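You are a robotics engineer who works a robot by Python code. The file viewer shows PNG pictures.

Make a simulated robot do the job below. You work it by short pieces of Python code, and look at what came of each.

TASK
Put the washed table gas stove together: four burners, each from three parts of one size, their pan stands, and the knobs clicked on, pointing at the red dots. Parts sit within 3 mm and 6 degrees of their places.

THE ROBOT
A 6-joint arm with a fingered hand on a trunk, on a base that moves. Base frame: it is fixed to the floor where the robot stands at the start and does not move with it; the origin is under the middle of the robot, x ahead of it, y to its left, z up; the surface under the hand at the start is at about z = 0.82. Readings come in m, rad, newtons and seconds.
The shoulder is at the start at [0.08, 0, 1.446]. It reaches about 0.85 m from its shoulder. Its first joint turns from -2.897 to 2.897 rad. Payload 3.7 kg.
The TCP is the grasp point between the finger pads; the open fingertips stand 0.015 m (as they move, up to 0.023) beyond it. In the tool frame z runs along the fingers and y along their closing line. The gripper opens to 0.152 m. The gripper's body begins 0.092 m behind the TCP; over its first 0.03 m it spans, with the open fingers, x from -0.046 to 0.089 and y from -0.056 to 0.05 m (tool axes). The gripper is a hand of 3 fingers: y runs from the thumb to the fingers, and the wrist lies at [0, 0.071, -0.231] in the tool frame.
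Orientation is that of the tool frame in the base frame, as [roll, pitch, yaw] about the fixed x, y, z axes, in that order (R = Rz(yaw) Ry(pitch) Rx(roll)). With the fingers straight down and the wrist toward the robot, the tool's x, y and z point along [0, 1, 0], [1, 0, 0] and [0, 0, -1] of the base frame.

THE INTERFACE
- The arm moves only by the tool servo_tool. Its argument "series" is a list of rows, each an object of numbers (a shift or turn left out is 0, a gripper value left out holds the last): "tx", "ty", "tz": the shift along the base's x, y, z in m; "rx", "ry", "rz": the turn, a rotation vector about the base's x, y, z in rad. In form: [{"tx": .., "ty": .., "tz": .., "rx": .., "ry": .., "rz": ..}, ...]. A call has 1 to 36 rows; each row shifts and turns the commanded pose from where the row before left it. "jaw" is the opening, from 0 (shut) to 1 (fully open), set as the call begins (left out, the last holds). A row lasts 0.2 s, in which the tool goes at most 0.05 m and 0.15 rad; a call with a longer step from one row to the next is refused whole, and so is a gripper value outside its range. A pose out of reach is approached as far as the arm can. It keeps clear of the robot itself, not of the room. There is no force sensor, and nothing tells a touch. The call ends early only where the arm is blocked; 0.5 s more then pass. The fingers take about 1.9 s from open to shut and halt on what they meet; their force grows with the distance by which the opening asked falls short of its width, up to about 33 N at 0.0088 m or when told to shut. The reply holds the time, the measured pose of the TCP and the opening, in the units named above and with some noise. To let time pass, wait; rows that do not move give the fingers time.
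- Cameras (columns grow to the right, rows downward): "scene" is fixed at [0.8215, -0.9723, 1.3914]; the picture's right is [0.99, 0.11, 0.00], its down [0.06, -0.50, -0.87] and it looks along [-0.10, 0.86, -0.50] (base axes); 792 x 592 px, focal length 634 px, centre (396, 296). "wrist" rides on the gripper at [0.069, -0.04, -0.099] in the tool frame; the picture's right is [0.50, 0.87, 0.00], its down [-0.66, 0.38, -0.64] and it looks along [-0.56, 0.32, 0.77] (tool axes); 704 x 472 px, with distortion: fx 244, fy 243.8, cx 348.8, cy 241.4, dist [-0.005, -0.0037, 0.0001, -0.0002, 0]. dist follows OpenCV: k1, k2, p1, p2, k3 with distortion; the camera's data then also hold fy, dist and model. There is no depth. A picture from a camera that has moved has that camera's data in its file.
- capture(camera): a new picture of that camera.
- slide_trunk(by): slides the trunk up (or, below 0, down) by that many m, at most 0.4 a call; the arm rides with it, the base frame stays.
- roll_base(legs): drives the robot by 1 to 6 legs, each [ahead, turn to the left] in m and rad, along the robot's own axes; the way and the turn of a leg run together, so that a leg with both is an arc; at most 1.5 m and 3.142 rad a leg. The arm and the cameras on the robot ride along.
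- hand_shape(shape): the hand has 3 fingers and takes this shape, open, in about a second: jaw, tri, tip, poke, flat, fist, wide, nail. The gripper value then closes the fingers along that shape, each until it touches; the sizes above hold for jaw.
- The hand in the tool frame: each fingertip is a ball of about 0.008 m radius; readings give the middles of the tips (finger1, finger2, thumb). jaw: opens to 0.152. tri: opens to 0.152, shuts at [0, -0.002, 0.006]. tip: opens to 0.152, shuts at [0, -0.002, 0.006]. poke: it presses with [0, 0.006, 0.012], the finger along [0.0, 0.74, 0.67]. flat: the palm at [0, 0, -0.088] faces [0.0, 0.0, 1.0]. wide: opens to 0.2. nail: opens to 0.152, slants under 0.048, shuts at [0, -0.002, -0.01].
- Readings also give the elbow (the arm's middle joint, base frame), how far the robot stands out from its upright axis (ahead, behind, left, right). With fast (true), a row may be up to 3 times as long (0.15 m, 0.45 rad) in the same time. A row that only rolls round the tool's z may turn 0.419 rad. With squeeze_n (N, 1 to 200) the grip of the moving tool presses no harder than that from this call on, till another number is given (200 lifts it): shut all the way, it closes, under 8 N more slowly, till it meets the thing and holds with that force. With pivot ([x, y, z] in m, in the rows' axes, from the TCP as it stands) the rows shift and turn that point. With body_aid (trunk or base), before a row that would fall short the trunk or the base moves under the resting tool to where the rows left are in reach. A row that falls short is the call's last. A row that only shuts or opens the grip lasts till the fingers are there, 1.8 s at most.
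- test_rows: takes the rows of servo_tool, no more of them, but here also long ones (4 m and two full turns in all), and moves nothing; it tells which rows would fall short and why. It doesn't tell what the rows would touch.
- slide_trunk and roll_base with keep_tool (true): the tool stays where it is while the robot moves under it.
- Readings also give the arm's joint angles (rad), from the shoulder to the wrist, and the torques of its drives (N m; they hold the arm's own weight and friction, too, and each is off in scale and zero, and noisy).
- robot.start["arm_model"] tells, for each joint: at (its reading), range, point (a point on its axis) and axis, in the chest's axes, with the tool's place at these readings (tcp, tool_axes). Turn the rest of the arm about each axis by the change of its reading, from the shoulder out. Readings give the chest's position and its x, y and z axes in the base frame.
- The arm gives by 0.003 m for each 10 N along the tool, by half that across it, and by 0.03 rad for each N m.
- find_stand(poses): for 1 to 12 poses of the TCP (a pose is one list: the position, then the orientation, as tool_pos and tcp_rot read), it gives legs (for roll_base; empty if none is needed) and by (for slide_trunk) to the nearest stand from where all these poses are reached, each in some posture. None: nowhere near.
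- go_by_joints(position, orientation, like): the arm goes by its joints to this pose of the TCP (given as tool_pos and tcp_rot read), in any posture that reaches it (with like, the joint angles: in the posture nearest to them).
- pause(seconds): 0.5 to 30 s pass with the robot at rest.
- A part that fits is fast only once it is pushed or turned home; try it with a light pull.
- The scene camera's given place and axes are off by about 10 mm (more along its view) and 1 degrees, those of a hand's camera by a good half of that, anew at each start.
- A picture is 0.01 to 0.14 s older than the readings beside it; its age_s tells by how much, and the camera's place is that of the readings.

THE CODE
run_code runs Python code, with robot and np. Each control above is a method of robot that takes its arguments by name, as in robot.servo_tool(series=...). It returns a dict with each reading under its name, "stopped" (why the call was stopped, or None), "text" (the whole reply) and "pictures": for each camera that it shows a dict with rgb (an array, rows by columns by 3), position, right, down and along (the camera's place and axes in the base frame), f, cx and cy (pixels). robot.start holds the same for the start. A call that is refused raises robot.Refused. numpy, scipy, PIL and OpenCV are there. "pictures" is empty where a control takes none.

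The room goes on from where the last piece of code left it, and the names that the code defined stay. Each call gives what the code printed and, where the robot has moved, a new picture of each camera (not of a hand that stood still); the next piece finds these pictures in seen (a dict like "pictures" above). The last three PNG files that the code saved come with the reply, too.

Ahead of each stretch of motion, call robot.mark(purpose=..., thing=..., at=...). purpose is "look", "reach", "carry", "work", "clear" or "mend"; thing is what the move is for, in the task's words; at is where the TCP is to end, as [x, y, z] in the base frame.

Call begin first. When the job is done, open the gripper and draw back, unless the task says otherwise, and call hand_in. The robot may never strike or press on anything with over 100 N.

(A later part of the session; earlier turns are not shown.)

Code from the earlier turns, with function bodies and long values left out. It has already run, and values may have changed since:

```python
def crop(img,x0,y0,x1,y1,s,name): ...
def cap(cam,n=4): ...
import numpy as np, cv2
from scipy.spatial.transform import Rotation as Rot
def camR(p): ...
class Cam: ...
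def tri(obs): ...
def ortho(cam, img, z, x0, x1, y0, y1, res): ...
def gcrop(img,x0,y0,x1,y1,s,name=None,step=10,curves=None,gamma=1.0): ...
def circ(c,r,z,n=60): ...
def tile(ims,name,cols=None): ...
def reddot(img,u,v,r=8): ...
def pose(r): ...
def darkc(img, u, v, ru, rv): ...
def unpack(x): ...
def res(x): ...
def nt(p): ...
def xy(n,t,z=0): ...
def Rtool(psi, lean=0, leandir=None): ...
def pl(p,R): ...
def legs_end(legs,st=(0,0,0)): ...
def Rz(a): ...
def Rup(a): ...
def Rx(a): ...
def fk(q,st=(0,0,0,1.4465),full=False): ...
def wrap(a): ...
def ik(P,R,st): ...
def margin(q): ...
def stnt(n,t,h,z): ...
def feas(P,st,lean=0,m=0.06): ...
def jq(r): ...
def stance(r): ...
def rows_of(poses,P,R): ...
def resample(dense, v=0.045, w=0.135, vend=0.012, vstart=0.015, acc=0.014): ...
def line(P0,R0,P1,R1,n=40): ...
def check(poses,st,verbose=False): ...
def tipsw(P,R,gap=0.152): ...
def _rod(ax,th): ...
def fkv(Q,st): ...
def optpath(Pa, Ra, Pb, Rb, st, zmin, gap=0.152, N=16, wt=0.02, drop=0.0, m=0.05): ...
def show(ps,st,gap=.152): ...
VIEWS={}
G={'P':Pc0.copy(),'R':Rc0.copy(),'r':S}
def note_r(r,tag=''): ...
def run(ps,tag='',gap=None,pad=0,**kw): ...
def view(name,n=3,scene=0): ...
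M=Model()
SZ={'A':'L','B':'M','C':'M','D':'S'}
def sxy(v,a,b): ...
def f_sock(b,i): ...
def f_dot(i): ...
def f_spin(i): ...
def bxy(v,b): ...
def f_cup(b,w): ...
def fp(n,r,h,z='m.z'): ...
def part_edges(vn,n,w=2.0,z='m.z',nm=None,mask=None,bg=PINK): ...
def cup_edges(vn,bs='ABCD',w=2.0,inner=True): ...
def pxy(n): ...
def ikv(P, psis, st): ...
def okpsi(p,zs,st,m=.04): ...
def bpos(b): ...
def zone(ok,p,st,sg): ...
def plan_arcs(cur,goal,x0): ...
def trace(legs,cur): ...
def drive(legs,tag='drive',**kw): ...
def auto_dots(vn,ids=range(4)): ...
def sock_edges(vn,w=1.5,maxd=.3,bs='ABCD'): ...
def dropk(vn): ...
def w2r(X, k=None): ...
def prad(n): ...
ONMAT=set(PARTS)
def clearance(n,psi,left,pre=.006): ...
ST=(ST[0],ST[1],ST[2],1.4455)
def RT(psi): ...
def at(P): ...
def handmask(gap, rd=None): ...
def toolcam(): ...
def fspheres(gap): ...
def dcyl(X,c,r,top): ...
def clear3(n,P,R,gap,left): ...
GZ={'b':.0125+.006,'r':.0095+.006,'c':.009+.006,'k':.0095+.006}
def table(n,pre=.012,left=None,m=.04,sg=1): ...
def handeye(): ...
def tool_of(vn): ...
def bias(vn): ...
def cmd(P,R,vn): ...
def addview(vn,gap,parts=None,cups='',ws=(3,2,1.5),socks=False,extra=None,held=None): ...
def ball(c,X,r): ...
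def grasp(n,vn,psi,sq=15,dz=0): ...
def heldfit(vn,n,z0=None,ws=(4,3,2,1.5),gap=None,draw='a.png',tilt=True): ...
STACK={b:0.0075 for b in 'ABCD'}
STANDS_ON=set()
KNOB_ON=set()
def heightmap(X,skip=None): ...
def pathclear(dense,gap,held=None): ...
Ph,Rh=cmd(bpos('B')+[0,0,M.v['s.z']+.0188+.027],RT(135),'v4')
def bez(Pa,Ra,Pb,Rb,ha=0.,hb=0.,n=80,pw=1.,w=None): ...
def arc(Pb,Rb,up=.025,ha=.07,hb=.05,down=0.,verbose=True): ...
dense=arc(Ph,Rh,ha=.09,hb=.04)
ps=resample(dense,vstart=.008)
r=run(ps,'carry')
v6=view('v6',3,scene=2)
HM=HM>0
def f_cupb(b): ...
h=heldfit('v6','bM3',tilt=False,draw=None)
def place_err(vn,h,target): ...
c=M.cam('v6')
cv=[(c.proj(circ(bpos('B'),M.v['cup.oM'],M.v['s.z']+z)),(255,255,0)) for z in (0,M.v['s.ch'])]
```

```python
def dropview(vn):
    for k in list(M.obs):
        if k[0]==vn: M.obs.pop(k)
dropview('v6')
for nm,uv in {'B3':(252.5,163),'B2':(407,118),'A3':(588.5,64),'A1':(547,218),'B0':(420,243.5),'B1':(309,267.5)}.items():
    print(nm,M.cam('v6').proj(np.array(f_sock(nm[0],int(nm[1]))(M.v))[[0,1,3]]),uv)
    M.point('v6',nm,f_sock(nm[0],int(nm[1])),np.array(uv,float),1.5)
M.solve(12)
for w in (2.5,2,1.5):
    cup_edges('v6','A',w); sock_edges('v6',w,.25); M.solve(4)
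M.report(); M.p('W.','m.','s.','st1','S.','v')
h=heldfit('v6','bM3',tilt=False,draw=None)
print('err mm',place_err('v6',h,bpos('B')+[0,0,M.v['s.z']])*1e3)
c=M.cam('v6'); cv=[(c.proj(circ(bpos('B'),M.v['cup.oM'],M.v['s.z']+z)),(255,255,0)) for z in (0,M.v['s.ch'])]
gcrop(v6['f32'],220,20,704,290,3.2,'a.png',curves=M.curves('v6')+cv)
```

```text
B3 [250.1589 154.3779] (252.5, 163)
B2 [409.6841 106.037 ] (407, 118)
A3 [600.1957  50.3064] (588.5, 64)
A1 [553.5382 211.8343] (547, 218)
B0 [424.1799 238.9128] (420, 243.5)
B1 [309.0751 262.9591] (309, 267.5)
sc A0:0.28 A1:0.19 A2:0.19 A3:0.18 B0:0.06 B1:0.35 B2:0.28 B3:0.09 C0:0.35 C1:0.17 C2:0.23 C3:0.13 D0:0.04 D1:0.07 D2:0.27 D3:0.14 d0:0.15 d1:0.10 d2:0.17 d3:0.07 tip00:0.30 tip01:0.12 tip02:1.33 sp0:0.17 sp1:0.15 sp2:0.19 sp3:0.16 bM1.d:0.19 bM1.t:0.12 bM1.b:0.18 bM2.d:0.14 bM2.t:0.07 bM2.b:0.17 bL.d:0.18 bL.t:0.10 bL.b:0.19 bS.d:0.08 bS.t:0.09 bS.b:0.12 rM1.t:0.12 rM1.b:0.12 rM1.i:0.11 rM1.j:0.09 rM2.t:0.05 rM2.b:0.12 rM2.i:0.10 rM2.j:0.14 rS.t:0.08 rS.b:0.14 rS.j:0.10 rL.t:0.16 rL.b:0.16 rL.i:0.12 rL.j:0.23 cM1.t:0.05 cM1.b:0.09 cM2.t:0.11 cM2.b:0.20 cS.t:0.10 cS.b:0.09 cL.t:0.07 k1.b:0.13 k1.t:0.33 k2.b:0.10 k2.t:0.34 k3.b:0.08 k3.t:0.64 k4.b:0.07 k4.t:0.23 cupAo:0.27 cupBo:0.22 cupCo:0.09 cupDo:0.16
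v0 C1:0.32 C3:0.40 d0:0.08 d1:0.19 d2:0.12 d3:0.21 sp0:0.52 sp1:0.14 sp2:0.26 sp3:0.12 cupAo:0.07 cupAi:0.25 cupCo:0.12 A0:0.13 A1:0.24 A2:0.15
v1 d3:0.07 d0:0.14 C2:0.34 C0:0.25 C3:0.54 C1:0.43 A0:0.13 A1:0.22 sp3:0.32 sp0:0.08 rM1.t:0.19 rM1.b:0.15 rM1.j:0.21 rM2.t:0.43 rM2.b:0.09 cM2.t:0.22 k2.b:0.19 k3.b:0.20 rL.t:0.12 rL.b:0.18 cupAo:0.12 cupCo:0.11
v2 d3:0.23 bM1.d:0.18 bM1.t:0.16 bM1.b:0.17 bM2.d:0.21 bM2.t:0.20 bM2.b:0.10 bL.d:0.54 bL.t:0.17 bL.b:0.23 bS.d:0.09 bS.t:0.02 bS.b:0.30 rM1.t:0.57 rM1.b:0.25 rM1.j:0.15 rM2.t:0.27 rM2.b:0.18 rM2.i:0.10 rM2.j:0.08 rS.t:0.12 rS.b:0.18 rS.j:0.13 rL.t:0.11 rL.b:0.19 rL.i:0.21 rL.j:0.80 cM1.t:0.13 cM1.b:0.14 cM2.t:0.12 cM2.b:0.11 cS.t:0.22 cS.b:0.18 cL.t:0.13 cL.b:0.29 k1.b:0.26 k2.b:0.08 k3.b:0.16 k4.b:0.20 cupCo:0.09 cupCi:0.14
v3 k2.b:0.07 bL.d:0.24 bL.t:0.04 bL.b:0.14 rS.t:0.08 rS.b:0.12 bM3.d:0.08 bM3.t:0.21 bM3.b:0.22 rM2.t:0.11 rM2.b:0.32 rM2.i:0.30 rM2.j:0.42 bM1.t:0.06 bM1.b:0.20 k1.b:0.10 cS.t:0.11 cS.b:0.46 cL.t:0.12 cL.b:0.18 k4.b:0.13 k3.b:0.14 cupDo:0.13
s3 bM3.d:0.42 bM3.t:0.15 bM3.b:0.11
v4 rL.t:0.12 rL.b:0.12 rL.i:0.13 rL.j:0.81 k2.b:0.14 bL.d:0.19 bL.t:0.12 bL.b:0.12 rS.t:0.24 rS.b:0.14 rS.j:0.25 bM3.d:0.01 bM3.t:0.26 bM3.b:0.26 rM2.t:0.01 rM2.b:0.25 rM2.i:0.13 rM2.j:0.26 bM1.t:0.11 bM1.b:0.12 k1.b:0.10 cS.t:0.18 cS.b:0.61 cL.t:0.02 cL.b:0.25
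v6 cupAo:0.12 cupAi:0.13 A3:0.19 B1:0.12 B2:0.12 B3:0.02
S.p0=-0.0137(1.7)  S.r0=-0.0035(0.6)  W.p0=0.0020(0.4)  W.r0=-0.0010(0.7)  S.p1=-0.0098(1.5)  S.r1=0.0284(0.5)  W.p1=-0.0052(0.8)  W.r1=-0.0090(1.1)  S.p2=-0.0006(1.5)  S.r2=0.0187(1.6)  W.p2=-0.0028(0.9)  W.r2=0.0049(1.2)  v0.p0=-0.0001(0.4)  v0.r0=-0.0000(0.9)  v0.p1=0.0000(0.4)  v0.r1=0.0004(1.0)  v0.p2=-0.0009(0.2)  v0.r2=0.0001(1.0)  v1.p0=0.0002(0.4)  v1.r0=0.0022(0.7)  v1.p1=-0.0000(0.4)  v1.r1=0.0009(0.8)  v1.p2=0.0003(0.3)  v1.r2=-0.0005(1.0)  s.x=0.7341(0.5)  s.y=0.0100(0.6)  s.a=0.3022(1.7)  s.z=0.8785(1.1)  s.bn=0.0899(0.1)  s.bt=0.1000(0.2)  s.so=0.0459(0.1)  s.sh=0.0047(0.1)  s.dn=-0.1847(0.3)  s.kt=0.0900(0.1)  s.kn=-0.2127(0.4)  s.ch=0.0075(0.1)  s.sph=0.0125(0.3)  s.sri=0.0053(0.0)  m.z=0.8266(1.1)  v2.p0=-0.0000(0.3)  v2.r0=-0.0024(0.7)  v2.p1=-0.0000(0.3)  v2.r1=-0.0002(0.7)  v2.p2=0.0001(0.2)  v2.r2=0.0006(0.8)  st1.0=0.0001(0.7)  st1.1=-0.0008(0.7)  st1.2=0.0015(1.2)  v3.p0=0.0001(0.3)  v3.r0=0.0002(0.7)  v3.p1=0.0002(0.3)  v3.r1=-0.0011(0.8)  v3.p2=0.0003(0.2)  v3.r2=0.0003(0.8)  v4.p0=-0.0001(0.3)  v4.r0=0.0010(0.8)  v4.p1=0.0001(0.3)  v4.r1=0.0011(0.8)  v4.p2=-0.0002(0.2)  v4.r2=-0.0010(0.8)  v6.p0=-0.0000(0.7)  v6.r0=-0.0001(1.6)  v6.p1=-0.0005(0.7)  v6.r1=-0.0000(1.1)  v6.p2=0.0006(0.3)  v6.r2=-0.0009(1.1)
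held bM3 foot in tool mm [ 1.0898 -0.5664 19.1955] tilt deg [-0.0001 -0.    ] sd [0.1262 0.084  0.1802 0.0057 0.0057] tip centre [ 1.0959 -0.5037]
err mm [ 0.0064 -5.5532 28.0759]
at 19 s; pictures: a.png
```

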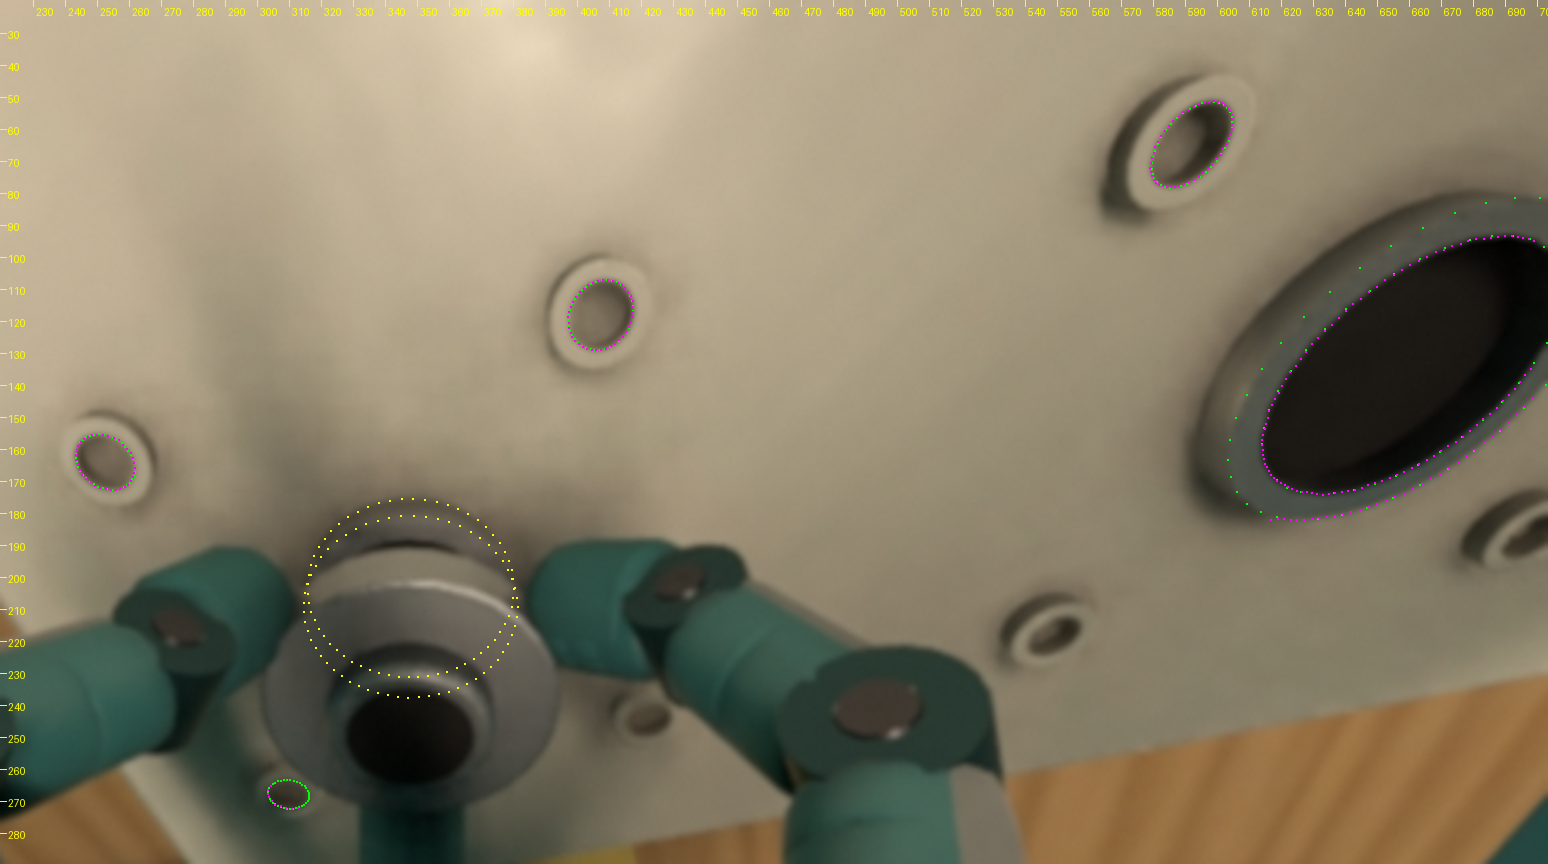

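```python
for i in range(3): M.pr['st1.%d'%i]=(0,[.001,.001,.002][i])
M.solve(3); h=heldfit('v6','bM3',tilt=False,draw=None)
def seat(vn,h,target,psi,free=.010,tag='seat'):
    R=RT(psi); Pg,Rg=cmd(target-R@h[0],R,vn); drop=G['P'][2]-Pg[2]; z=np.array([0,0,1.])
    Pm=Pg+z*free
    dense=bez(G['P'],G['R'],Pm,Rg,0,.5*(drop-free))+line(Pm,Rg,Pg,Rg,10)[1:]
    ps=resample(dense,v=.010,vend=.003,vstart=.006,acc=.003); print(len(ps),check(ps,ST),'move',(Pg-G['P'])*1e3)
    return run(ps,tag)
r=seat('v6',h,bpos('B')+[0,0,M.v['s.z']-.0003],135,free=.013); print(r['fingertips'])
v7=view('v7',3,scene=2)
addview('v7',.045,parts=[],cups='A',socks=True,held=HM)
h7=heldfit('v7','bM3'); print('err mm',place_err('v7',h7,bpos('B')+[0,0,M.v['s.z']])*1e3)
gcrop(v7['f32'],220,20,704,290,3.2,'b.png',curves=M.curves('v7'))
gcrop(v7['scene']['f32'],440,200,510,255,14,'c.png')
```

```text
held bM3 foot in tool mm [ 1.1311 -0.5675 19.2551] tilt deg [-0.0001 -0.    ] sd [0.1259 0.0841 0.18   0.0057 0.0057] tip centre [ 1.0959 -0.5037]
5 (np.float64(0.534), np.float64(0.587)) move [ -0.1805   5.3985 -28.3437]
seat t 20.2 stopped None nt [ 0.7943 -0.1048] z 0.8981 err mm [0.2 2.5 1.8] rot mrad [ 2.   2.1 -0.2] gap 0.0441 chest z 1.4453
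[[0.0264, 0.0153, 0.0058], [-0.0251, 0.014, 0.0064], [-0.0004, -0.0303, 0.0057]]
v7 cupAo:0.12 cupAi:0.11 A1:0.13 A3:0.25 B0:0.25 B1:0.44 B2:0.13 B3:0.14
bias [-1.1715 -2.1154 -1.6508] [ 1.279  -4.7388  0.5564] view [-0.2361 -0.2812  0.7571] [-0.1143  0.4884 -1.1222]
held bM3 foot in tool mm [ 1.3932 -0.4975 19.0256] tilt deg [ 0.3228 -0.6858] sd [0.2484 0.159  0.2356 0.3244 0.3785] tip centre [ 1.0316 -0.4659]
err mm [0.3822 0.3956 0.4306]
at 20 s; pictures: scene, wrist, a.png, b.png, c.png
```

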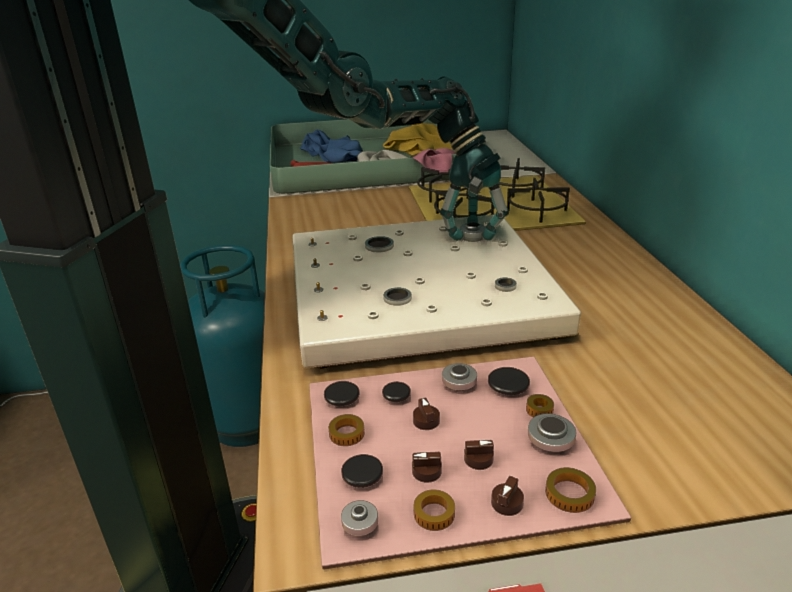

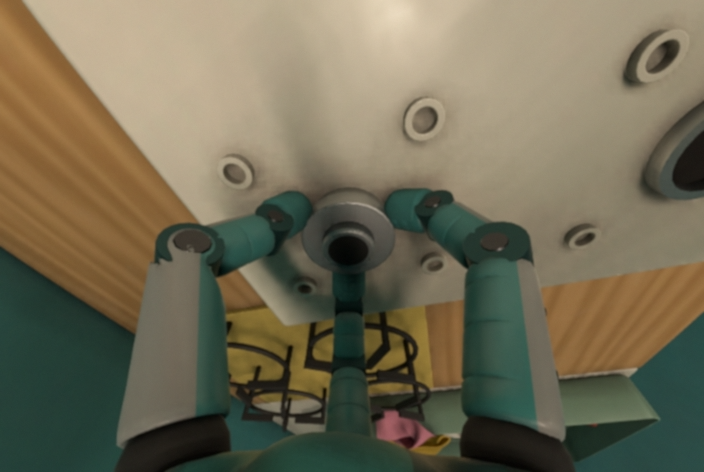

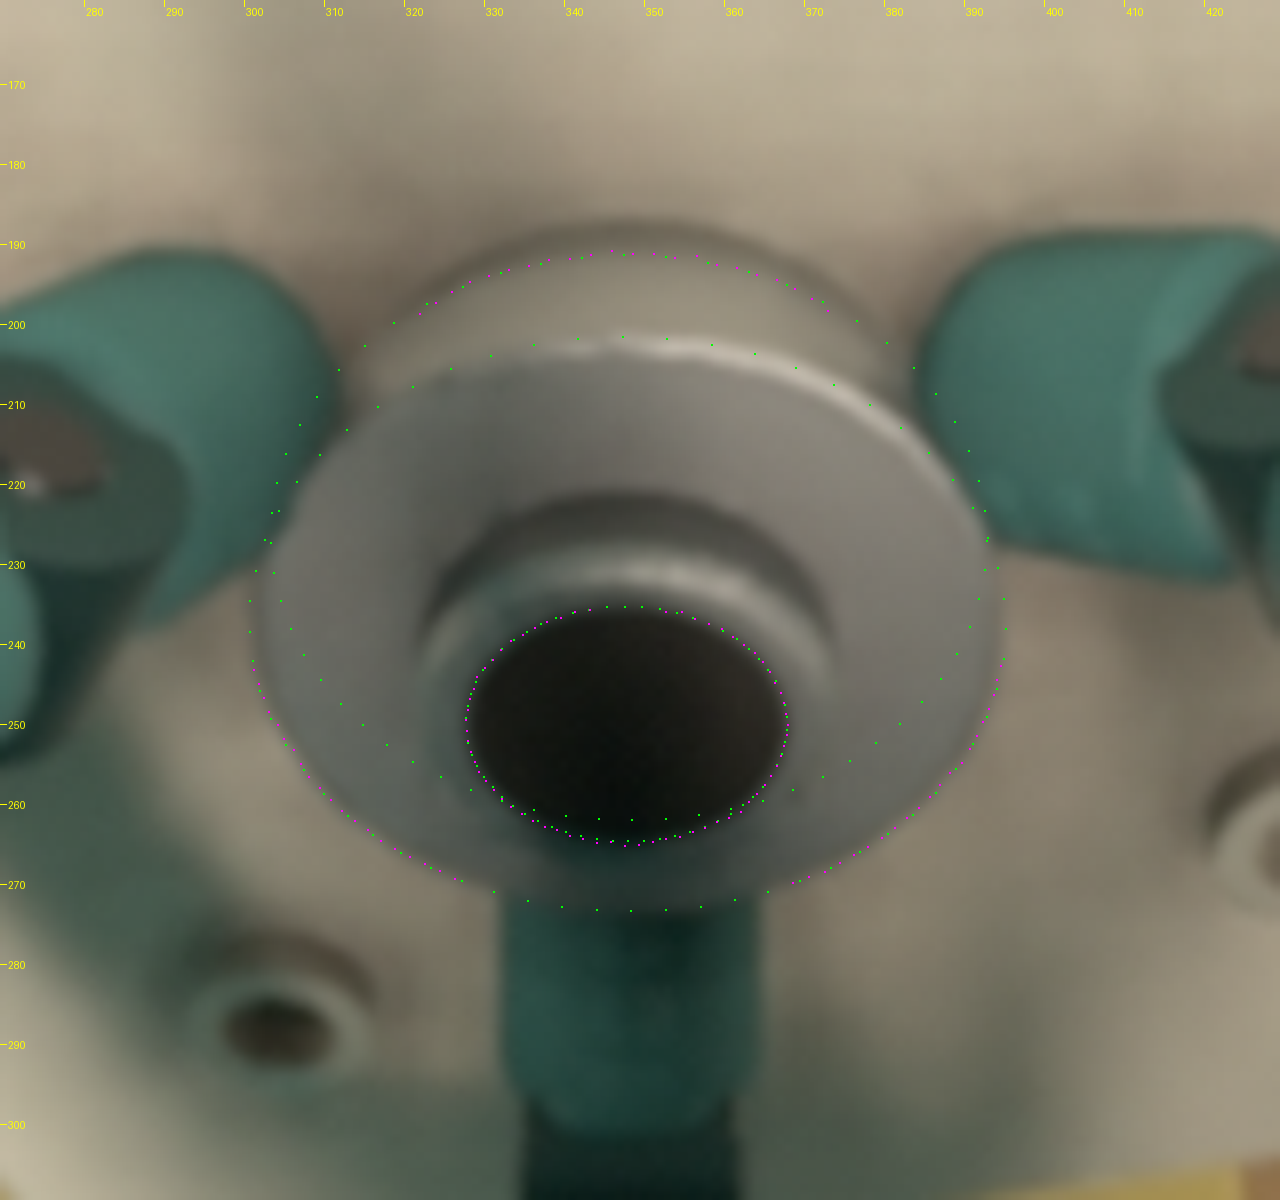

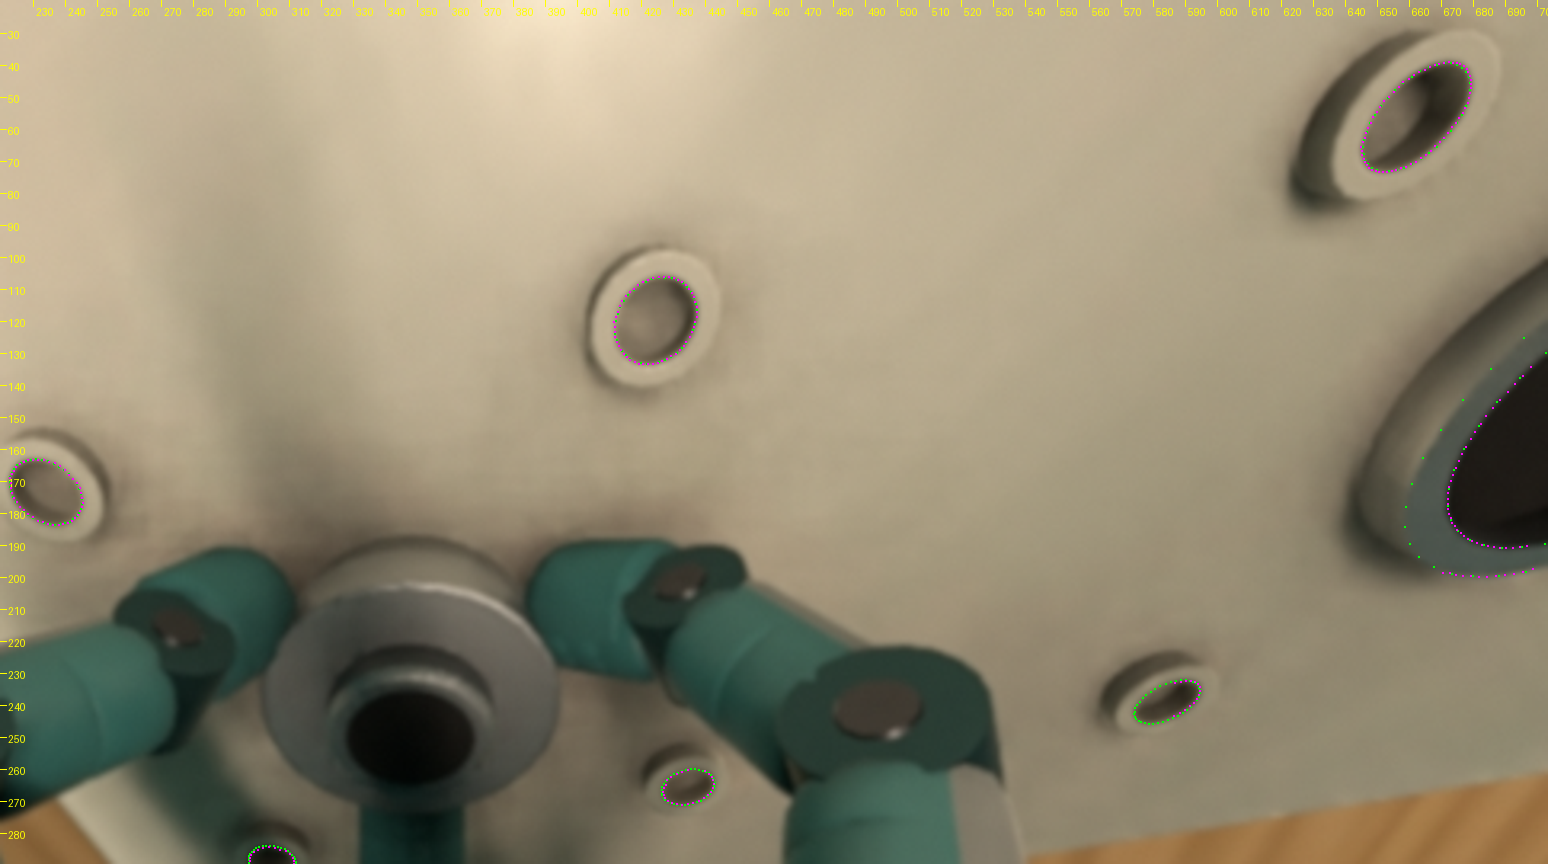

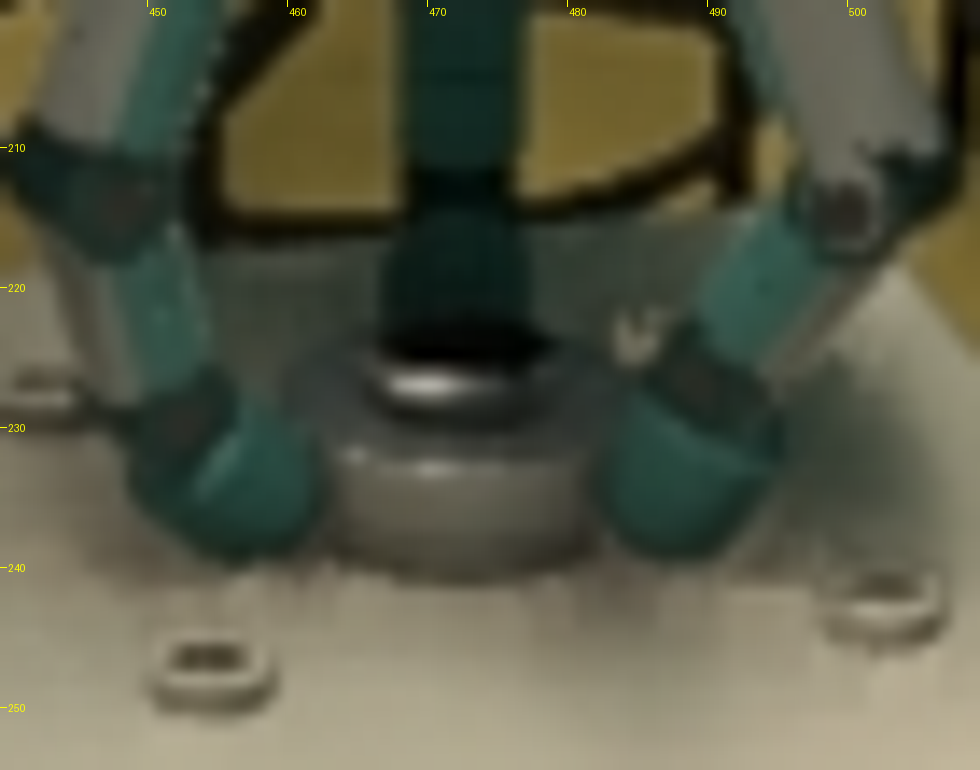

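```python
VN=[7]
def nview(n=3,scene=0):
    VN[0]+=1; vn='v%d'%VN[0]; view(vn,n,scene); return vn
def release(thing,gap,rise=.022):
    Pu=G['P']+[0,0,rise]; robot.mark(purpose='clear',thing=thing,at=at(Pu))
    ps=[(G['P'].copy(),G['R'].copy())]*3+[(G['P']+[0,0,rise*f],G['R'].copy()) for f in (.15,.5,1.)]
    r=run(ps,'release',gap=gap); print(r['fingertips']); return r
NAME={'b':'burner base','r':'burner ring','c':'burner cap','k':'knob'}; SN={'L':'large','M':'medium','S':'small'}
def pname(n): return 'knob' if n[0]=='k' else SN[n[1]]+' '+NAME[n[0]]
def goto_part(n,psi,vn,pre=.015,hz=.047,ha=.035,hb=.07):
    Ph,Rh=cmd(pxy(n)+[0,0,M.v['m.z']+hz],RT(psi),vn); gap=2*prad(n)+pre
    dense=arc(Ph,Rh,up=0,ha=ha,hb=hb); cl=pathclear(dense,gap); print('clear',(cl*1e3).round()[::4])
    assert cl[5:].min()>.002
    ps=resample(dense,vend=.008); assert check(ps,ST)[0]>.01
    robot.mark(purpose='reach',thing=pname(n),at=at(Ph-[0,0,hz-GZ[n[0]]]))
    r=run(ps,'hover',gap=gap); print(r['fingertips']); return r
table('bM1')
release('medium burner base',2*prad('bM1')+.015); STACK['B']=.024
goto_part('bM1',97,'v7')
vn=nview(3,2); addview(vn,.063,cups='CD',socks=True)
P,R=tool_of(vn); print('offset',(pxy('bM1')-P)*1e3)
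gcrop(VIEWS[vn]['f32'],0,0,704,380,2.2,'a.png',step=0,curves=M.curves(vn))
```

```text
bM1 70:-1cL 75:1cL 80:4cL 85:8 90:11 95:15 100:15 105:11 110:8 115:5 120:2stove 125:0stove 130:-1stove 135:-3stove 140:-4stove 145:-4stove 150:-4stove
release t 22.7 stopped None nt [ 0.7945 -0.1058] z 0.9189 err mm [0.7 1.6 0.6] rot mrad [ 3.   3.9 -0.2] gap 0.0652 chest z 1.4459
[[0.0356, 0.0217, 0.0063], [-0.0355, 0.02, 0.0052], [0.0004, -0.041, 0.006]]
margin 0.269 D 0.575 pw 1.0
clear [ 6. 11. 10. 13. 16. 18. 34. 38. 38. 37. 35. 32. 29. 24. 19. 13. 11. 22. 28. 37.]
hover t 25.6 stopped None nt [ 0.6761 -0.4782] z 0.8704 err mm [ 3.3  1.3 -1.5] rot mrad [ 2.7 -5.5 -0. ] gap 0.0652 chest z 1.4459
[[0.0356, 0.0217, 0.0063], [-0.0355, 0.02, 0.0052], [0.0004, -0.041, 0.006]]
v8 bL.d:0.43 bL.t:0.11 bL.b:0.15 bM1.d:0.03 bM1.t:0.36 bM1.b:0.25 k1.b:0.86 cS.t:0.13 cS.b:0.42 cL.t:0.13 cL.b:0.25 k3.b:0.15 cupCo:0.11 cupCi:0.12 cupDo:0.24 cupDi:0.65 C2:0.23
bias [-3.6319 -1.6921  0.685 ] [-1.3156  1.4003 -0.1162] view [-0.8086 -0.5816 -0.5774] [-0.6744  0.8184  0.2054]
offset [  -2.5988    0.721  -871.1719]
at 26 s; pictures: scene, wrist, a.png
```

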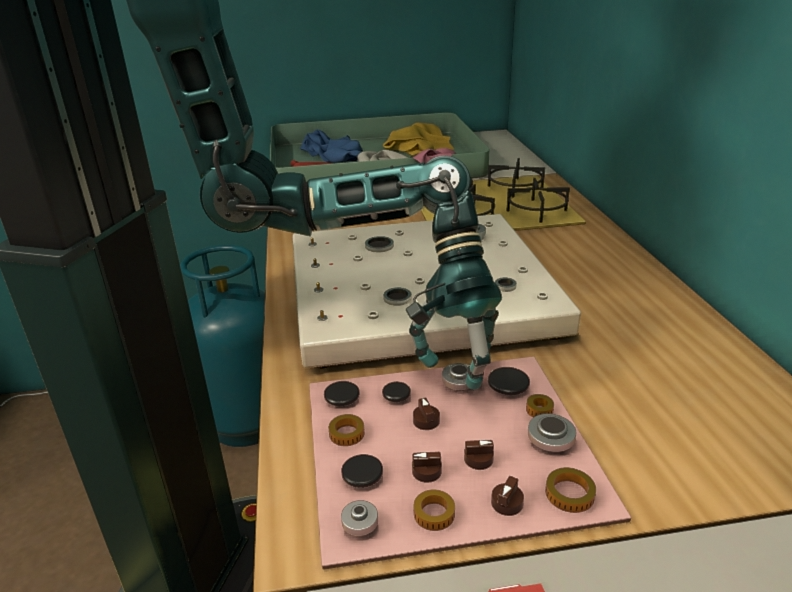

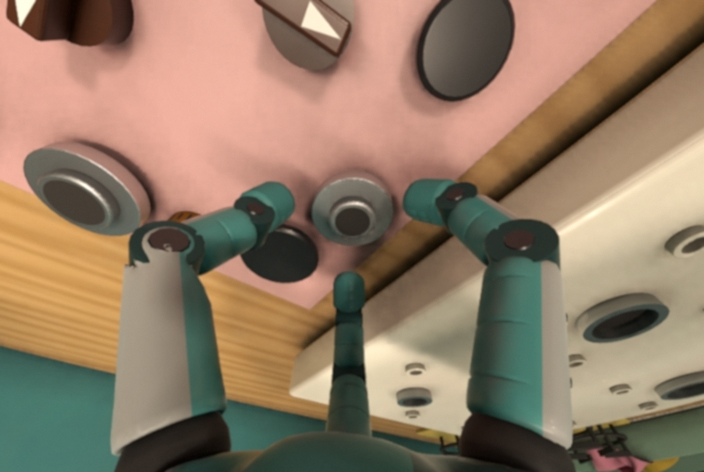

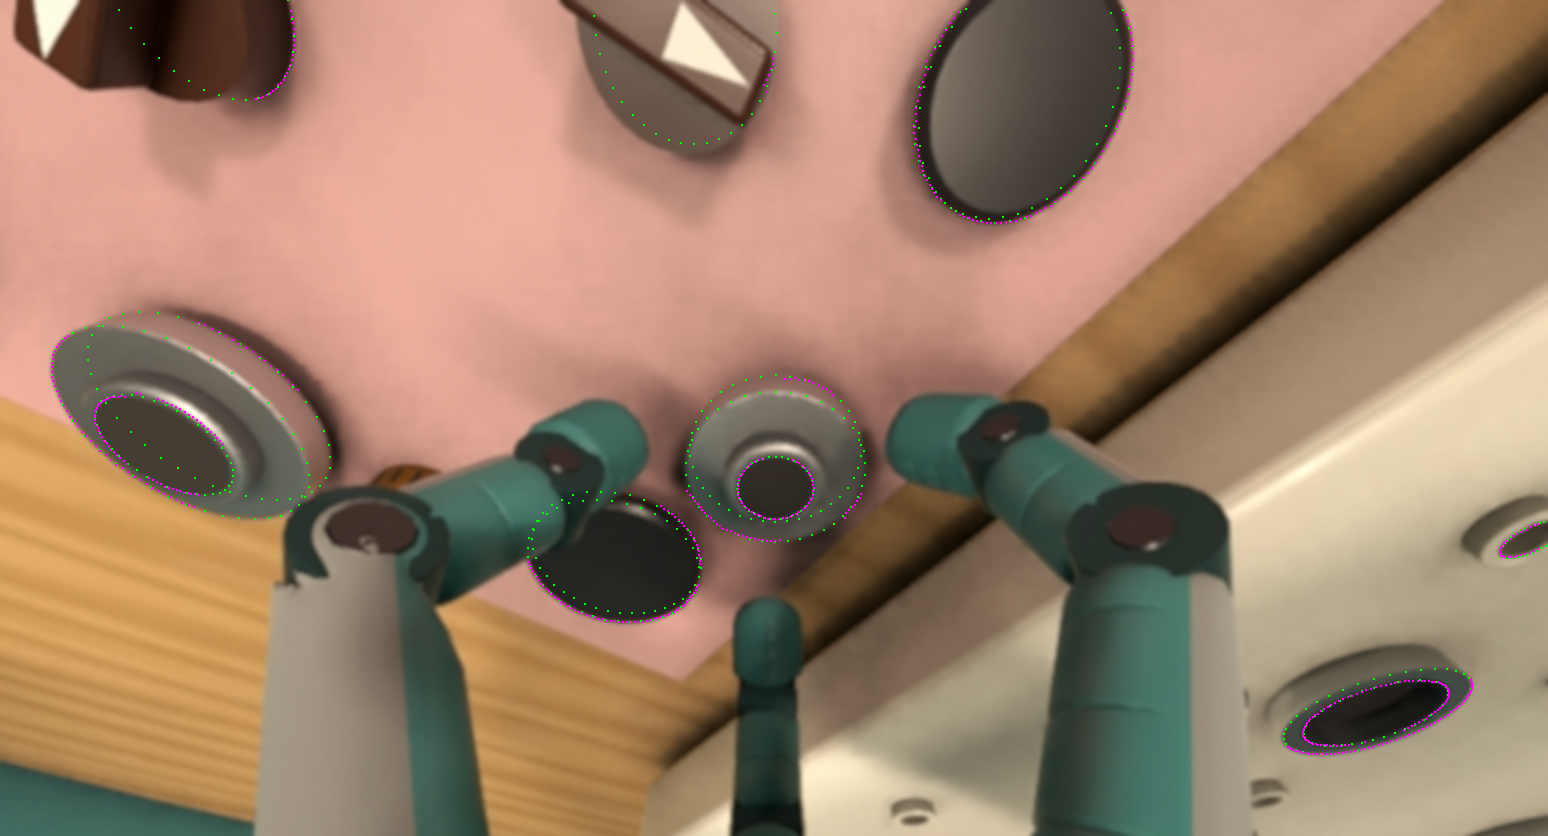

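```python
def heldmask(n):
    m=np.zeros((472,704),np.uint8); k=prad(n)/.025; cv2.ellipse(m,(349,230),(int(50*k+8),int(40*k+10)),0,0,360,1,-1); return m>0
def carry(n,target,psi,vn,hz=.027,up=.025,ha=.08,hb=.04,foot=None):
    foot=GZ[n[0]] if foot is None else foot
    Ph,Rh=cmd(target+[0,0,foot+hz],RT(psi),vn); ONMAT.discard(n)
    dense=arc(Ph,Rh,up=up,ha=ha,hb=hb); cl=pathclear(dense,2*prad(n),(prad(n),foot)); print('clear',(cl*1e3).round()[::4])
    assert cl[8:].min()>.006
    ps=resample(dense,vstart=.008,vend=.008); assert check(ps,ST)[0]>.01
    robot.mark(purpose='carry',thing=pname(n),at=at(Ph-[0,0,hz]))
    r=run(ps,'carry'); print(r['fingertips']); return r
def freecups(): return ''.join(b for b in 'ABCD' if STACK[b]<.01)
def placeview(n,b,target,scene=2,extra=None):
    vn=nview(3,scene); addview(vn,2*prad(n)-.004,parts=[],cups=freecups().replace(b,''),socks=True,held=heldmask(n),ws=(4,3,2,1.5),extra=extra)
    h=heldfit(vn,n,draw=None); h2=heldfit(vn,n,tilt=False,draw='b.png')
    print('err mm',place_err(vn,h2,target)*1e3)
    gcrop(VIEWS[vn]['f32'],0,0,704,380,2.2,'a.png',step=0,curves=M.curves(vn))
    return vn,h2
r=grasp('bM1',vn,97)
assert .040<r['finger_gap']<.052
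tgt=bpos('C')+[0,0,M.v['s.z']]
carry('bM1',tgt,130,vn,up=.045,ha=.06,hb=.03)
vn,h=placeview('bM1','C',tgt)
```

```text
3 (np.float64(0.536), np.float64(0.482))
down t 26.7 stopped None nt [ 0.6713 -0.4743] z 0.8454 err mm [ 0.1  2.9 -0.2] rot mrad [ 6.   1.8 -0.4] gap 0.0652 chest z 1.4459
shut t 28.0 stopped None nt [ 0.6711 -0.4742] z 0.8453 err mm [-0.1  2.9 -0.3] rot mrad [ 6.   1.8 -0.4] gap 0.0449 chest z 1.4459
[[0.0265, 0.0157, 0.0058], [-0.027, 0.0159, 0.0065], [-0.0003, -0.0291, 0.006]]
margin 0.272 D 0.482 pw 1.0
clear [ 1. 21. 41. 52. 60. 68. 59. 40. 36. 31. 35. 37. 39. 40. 41. 38. 37. 36. 34. 31. 28. 24. 20.]
carry t 30.0 stopped None nt [ 0.6123 -0.3065] z 0.9256 err mm [1.1 1.7 1. ] rot mrad [-0.3  1.6 -3.3] gap 0.0453 chest z 1.4459
[[0.0265, 0.0157, 0.0058], [-0.0276, 0.0147, 0.0058], [0.0006, -0.0281, 0.005]]
v9 d3:0.02 cupAo:0.13 cupAi:0.38 C1:0.24 C2:0.49 C3:0.11
bias [-2.0407 -2.1249 -1.6665] [-0.2847 -3.1056  5.215 ] view [ 0.2354 -0.2574 -0.201 ] [-0.4606 -0.2116 -0.5802]
held bM1 foot in tool mm [ 0.7149  1.3757 17.7796] tilt deg [ 1.3204 -0.2536] sd [0.242  0.1594 0.2296 0.317  0.3735] tip centre [-0.3059  1.9933]
held bM1 foot in tool mm [ 0.3539  1.866  18.1665] tilt deg [0.0003 0.    ] sd [0.1343 0.0909 0.1942 0.0057 0.0057] tip centre [-0.3059  1.9933]
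err mm [-3.4293  1.1377 29.6924]
at 30 s; pictures: scene, wrist, b.png, a.png
```

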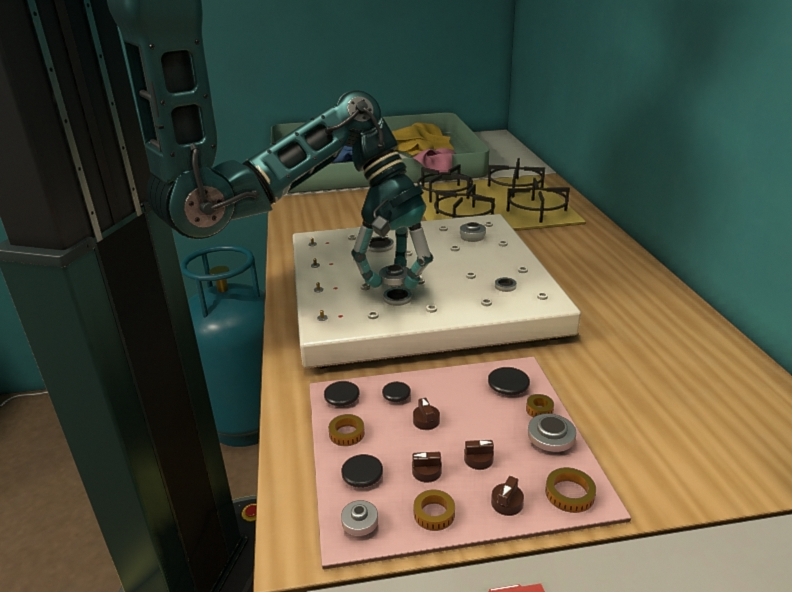

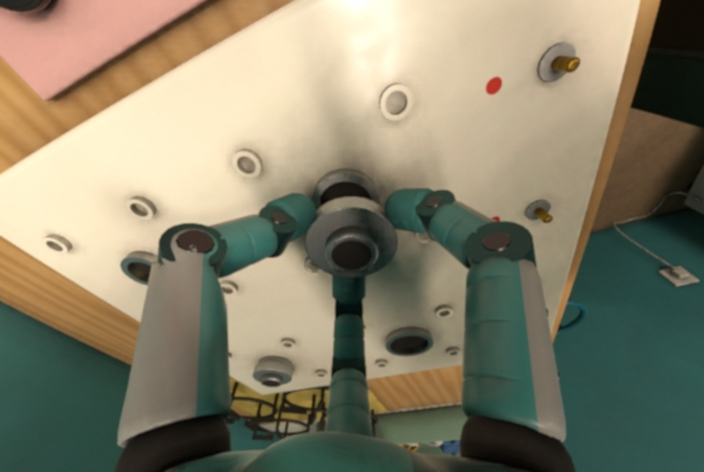

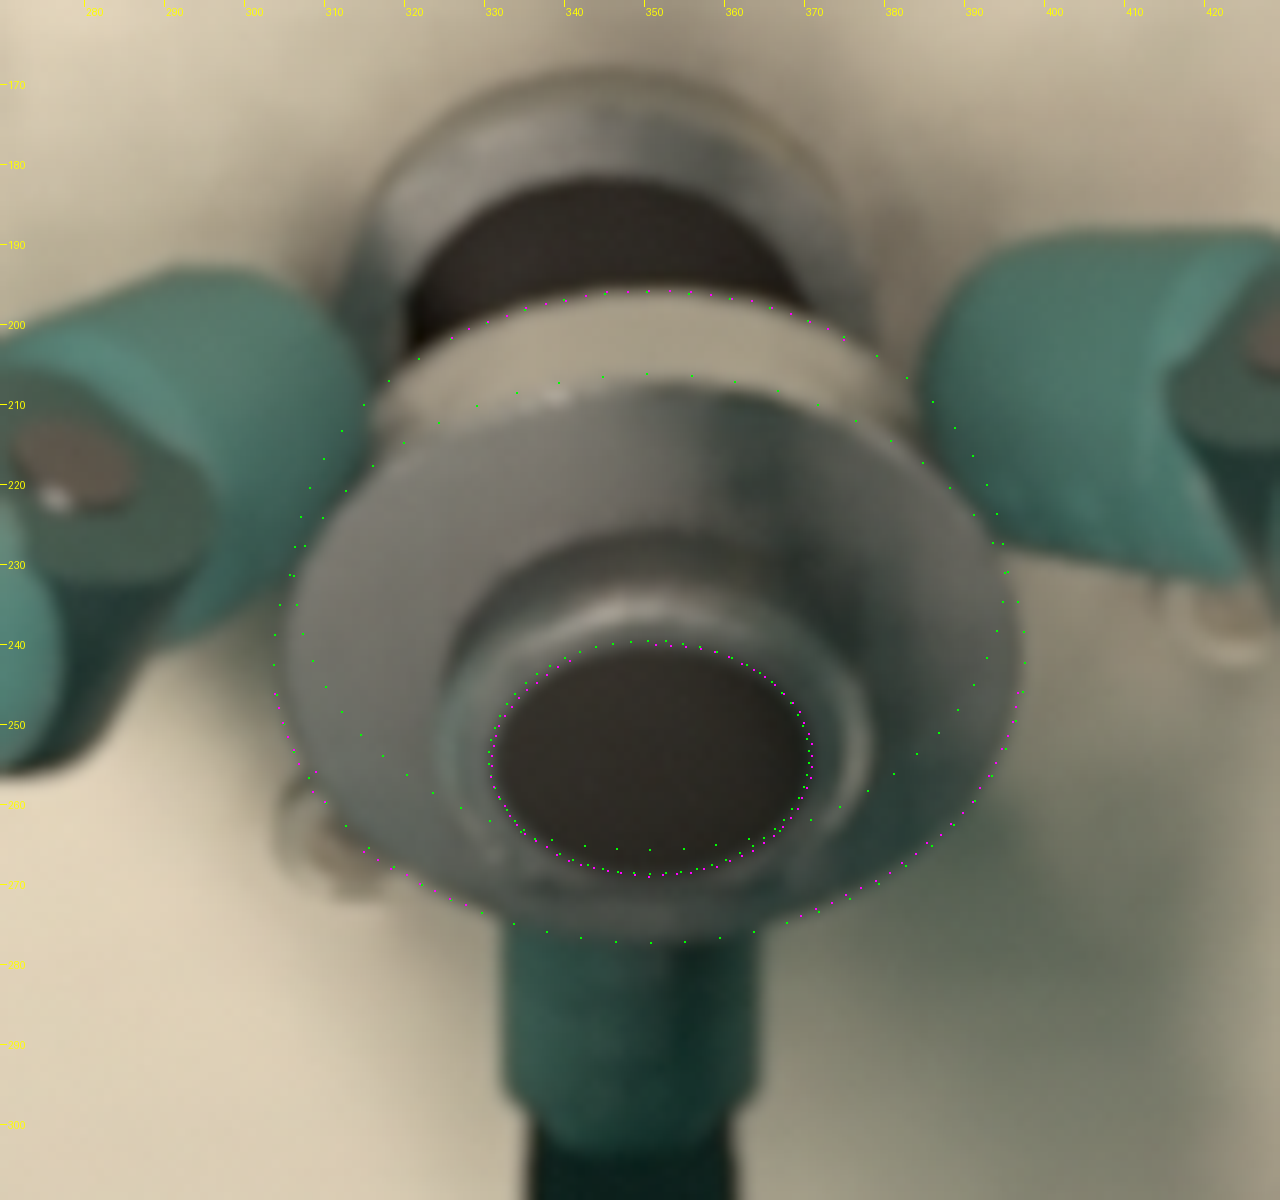

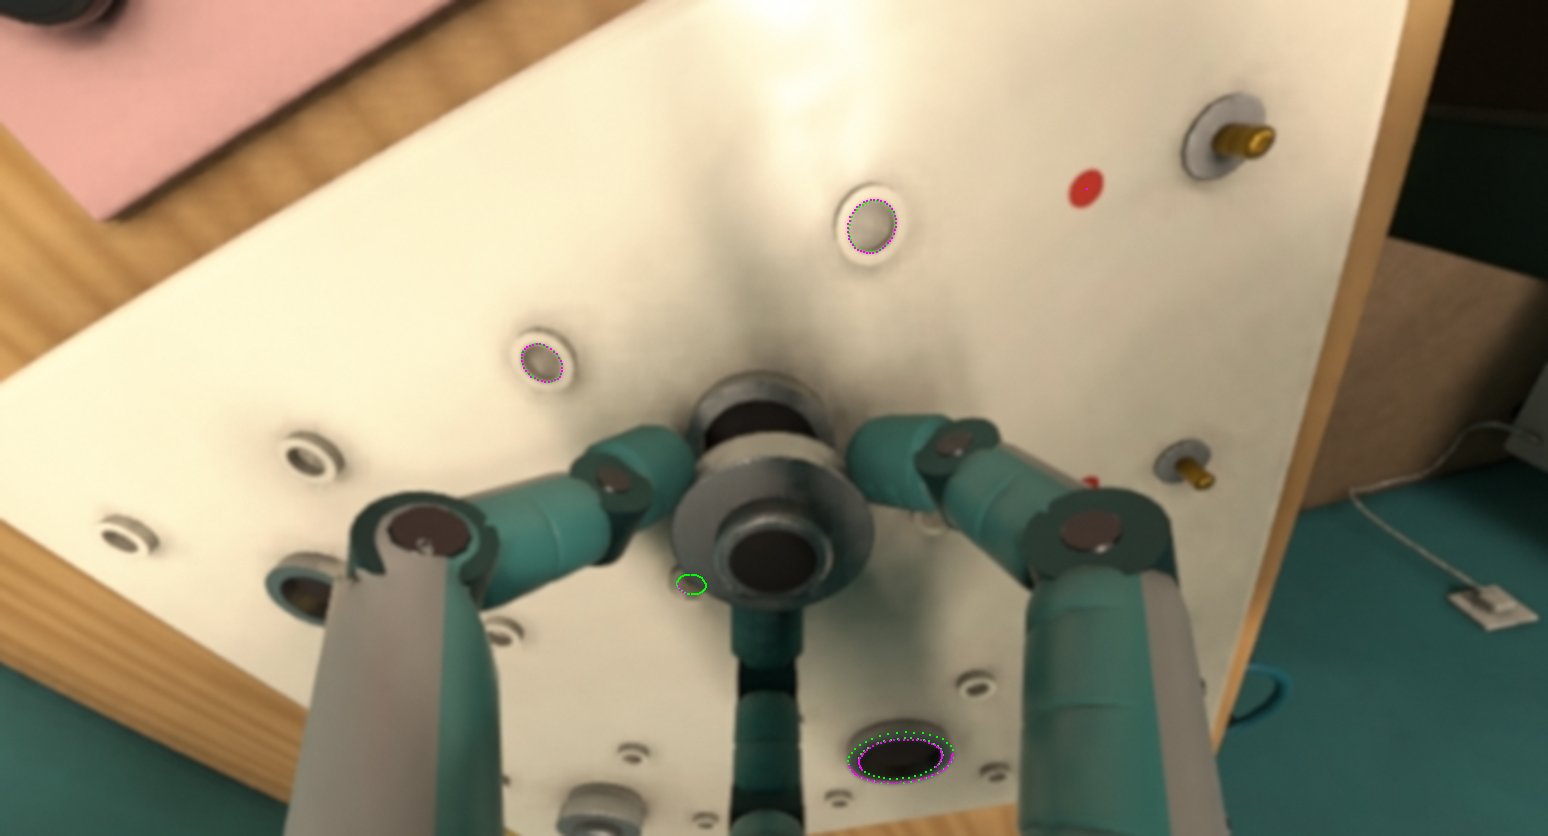

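```python
def seatview(n,b,target,scene=0,extra=None):
    vn=nview(3,scene); addview(vn,2*prad(n)-.004,parts=[],cups=freecups().replace(b,''),socks=True,held=heldmask(n),ws=(3,2,1.5),extra=extra)
    h=heldfit(vn,n,draw=None); P,R=tool_of(vn); e=place_err(vn,h,target); tl=np.degrees(np.arccos(np.clip((R@h[1])[2],-1,1)))
    h2=heldfit(vn,n,tilt=False,draw='b.png'); e2=place_err(vn,h2,target)
    print('SEATED err mm',e*1e3,'tilt',tl.round(1),'| level fit',e2*1e3)
    return vn,e,e2,tl
h=(np.array([.0005,.0016,.0180]),h[1])
r=seat(vn,h,tgt-[0,0,.0002],130,free=.013); print(r['fingertips'])
vn,e,e2,tl=seatview('bM1','C',tgt,scene=2)
gcrop(VIEWS[vn]['scene']['f32'],360,260,435,315,14,'c.png')
```

```text
5 (np.float64(0.335), np.float64(0.399)) move [  3.2068  -0.8798 -30.0515]
seat t 31.3 stopped None nt [ 0.6152 -0.3081] z 0.8964 err mm [1.2 1.9 1.8] rot mrad [ 2.5  1.  -3.6] gap 0.0453 chest z 1.4459
[[0.0269, 0.0148, 0.0061], [-0.0276, 0.0147, 0.0058], [0.0006, -0.0281, 0.005]]
v10 d3:0.01 cupAo:0.12 cupAi:0.50 C0:0.19 C1:0.26 C2:0.25 C3:0.12
bias [-2.2882 -1.4147 -2.6549] [-0.5093 -2.5987  2.2365] view [-0.4508  0.4141  0.0173] [-0.2506  0.3718 -0.3333]
held bM1 foot in tool mm [ 0.1271  2.1432 18.5596] tilt deg [ 0.4987 -0.4964] sd [0.29   0.1788 0.2618 0.3394 0.4589] tip centre [-0.3266  1.9797]
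held bM1 foot in tool mm [-0.2343  2.4011 18.868 ] tilt deg [ 0.0001 -0.0001] sd [0.139  0.096  0.2015 0.0057 0.0057] tip centre [-0.3266  1.9797]
SEATED err mm [-0.0006 -0.1038  0.228 ] tilt 0.7 | level fit [-0.0227  0.3398 -0.0803]
at 31 s; pictures: scene, wrist, b.png, c.png
```

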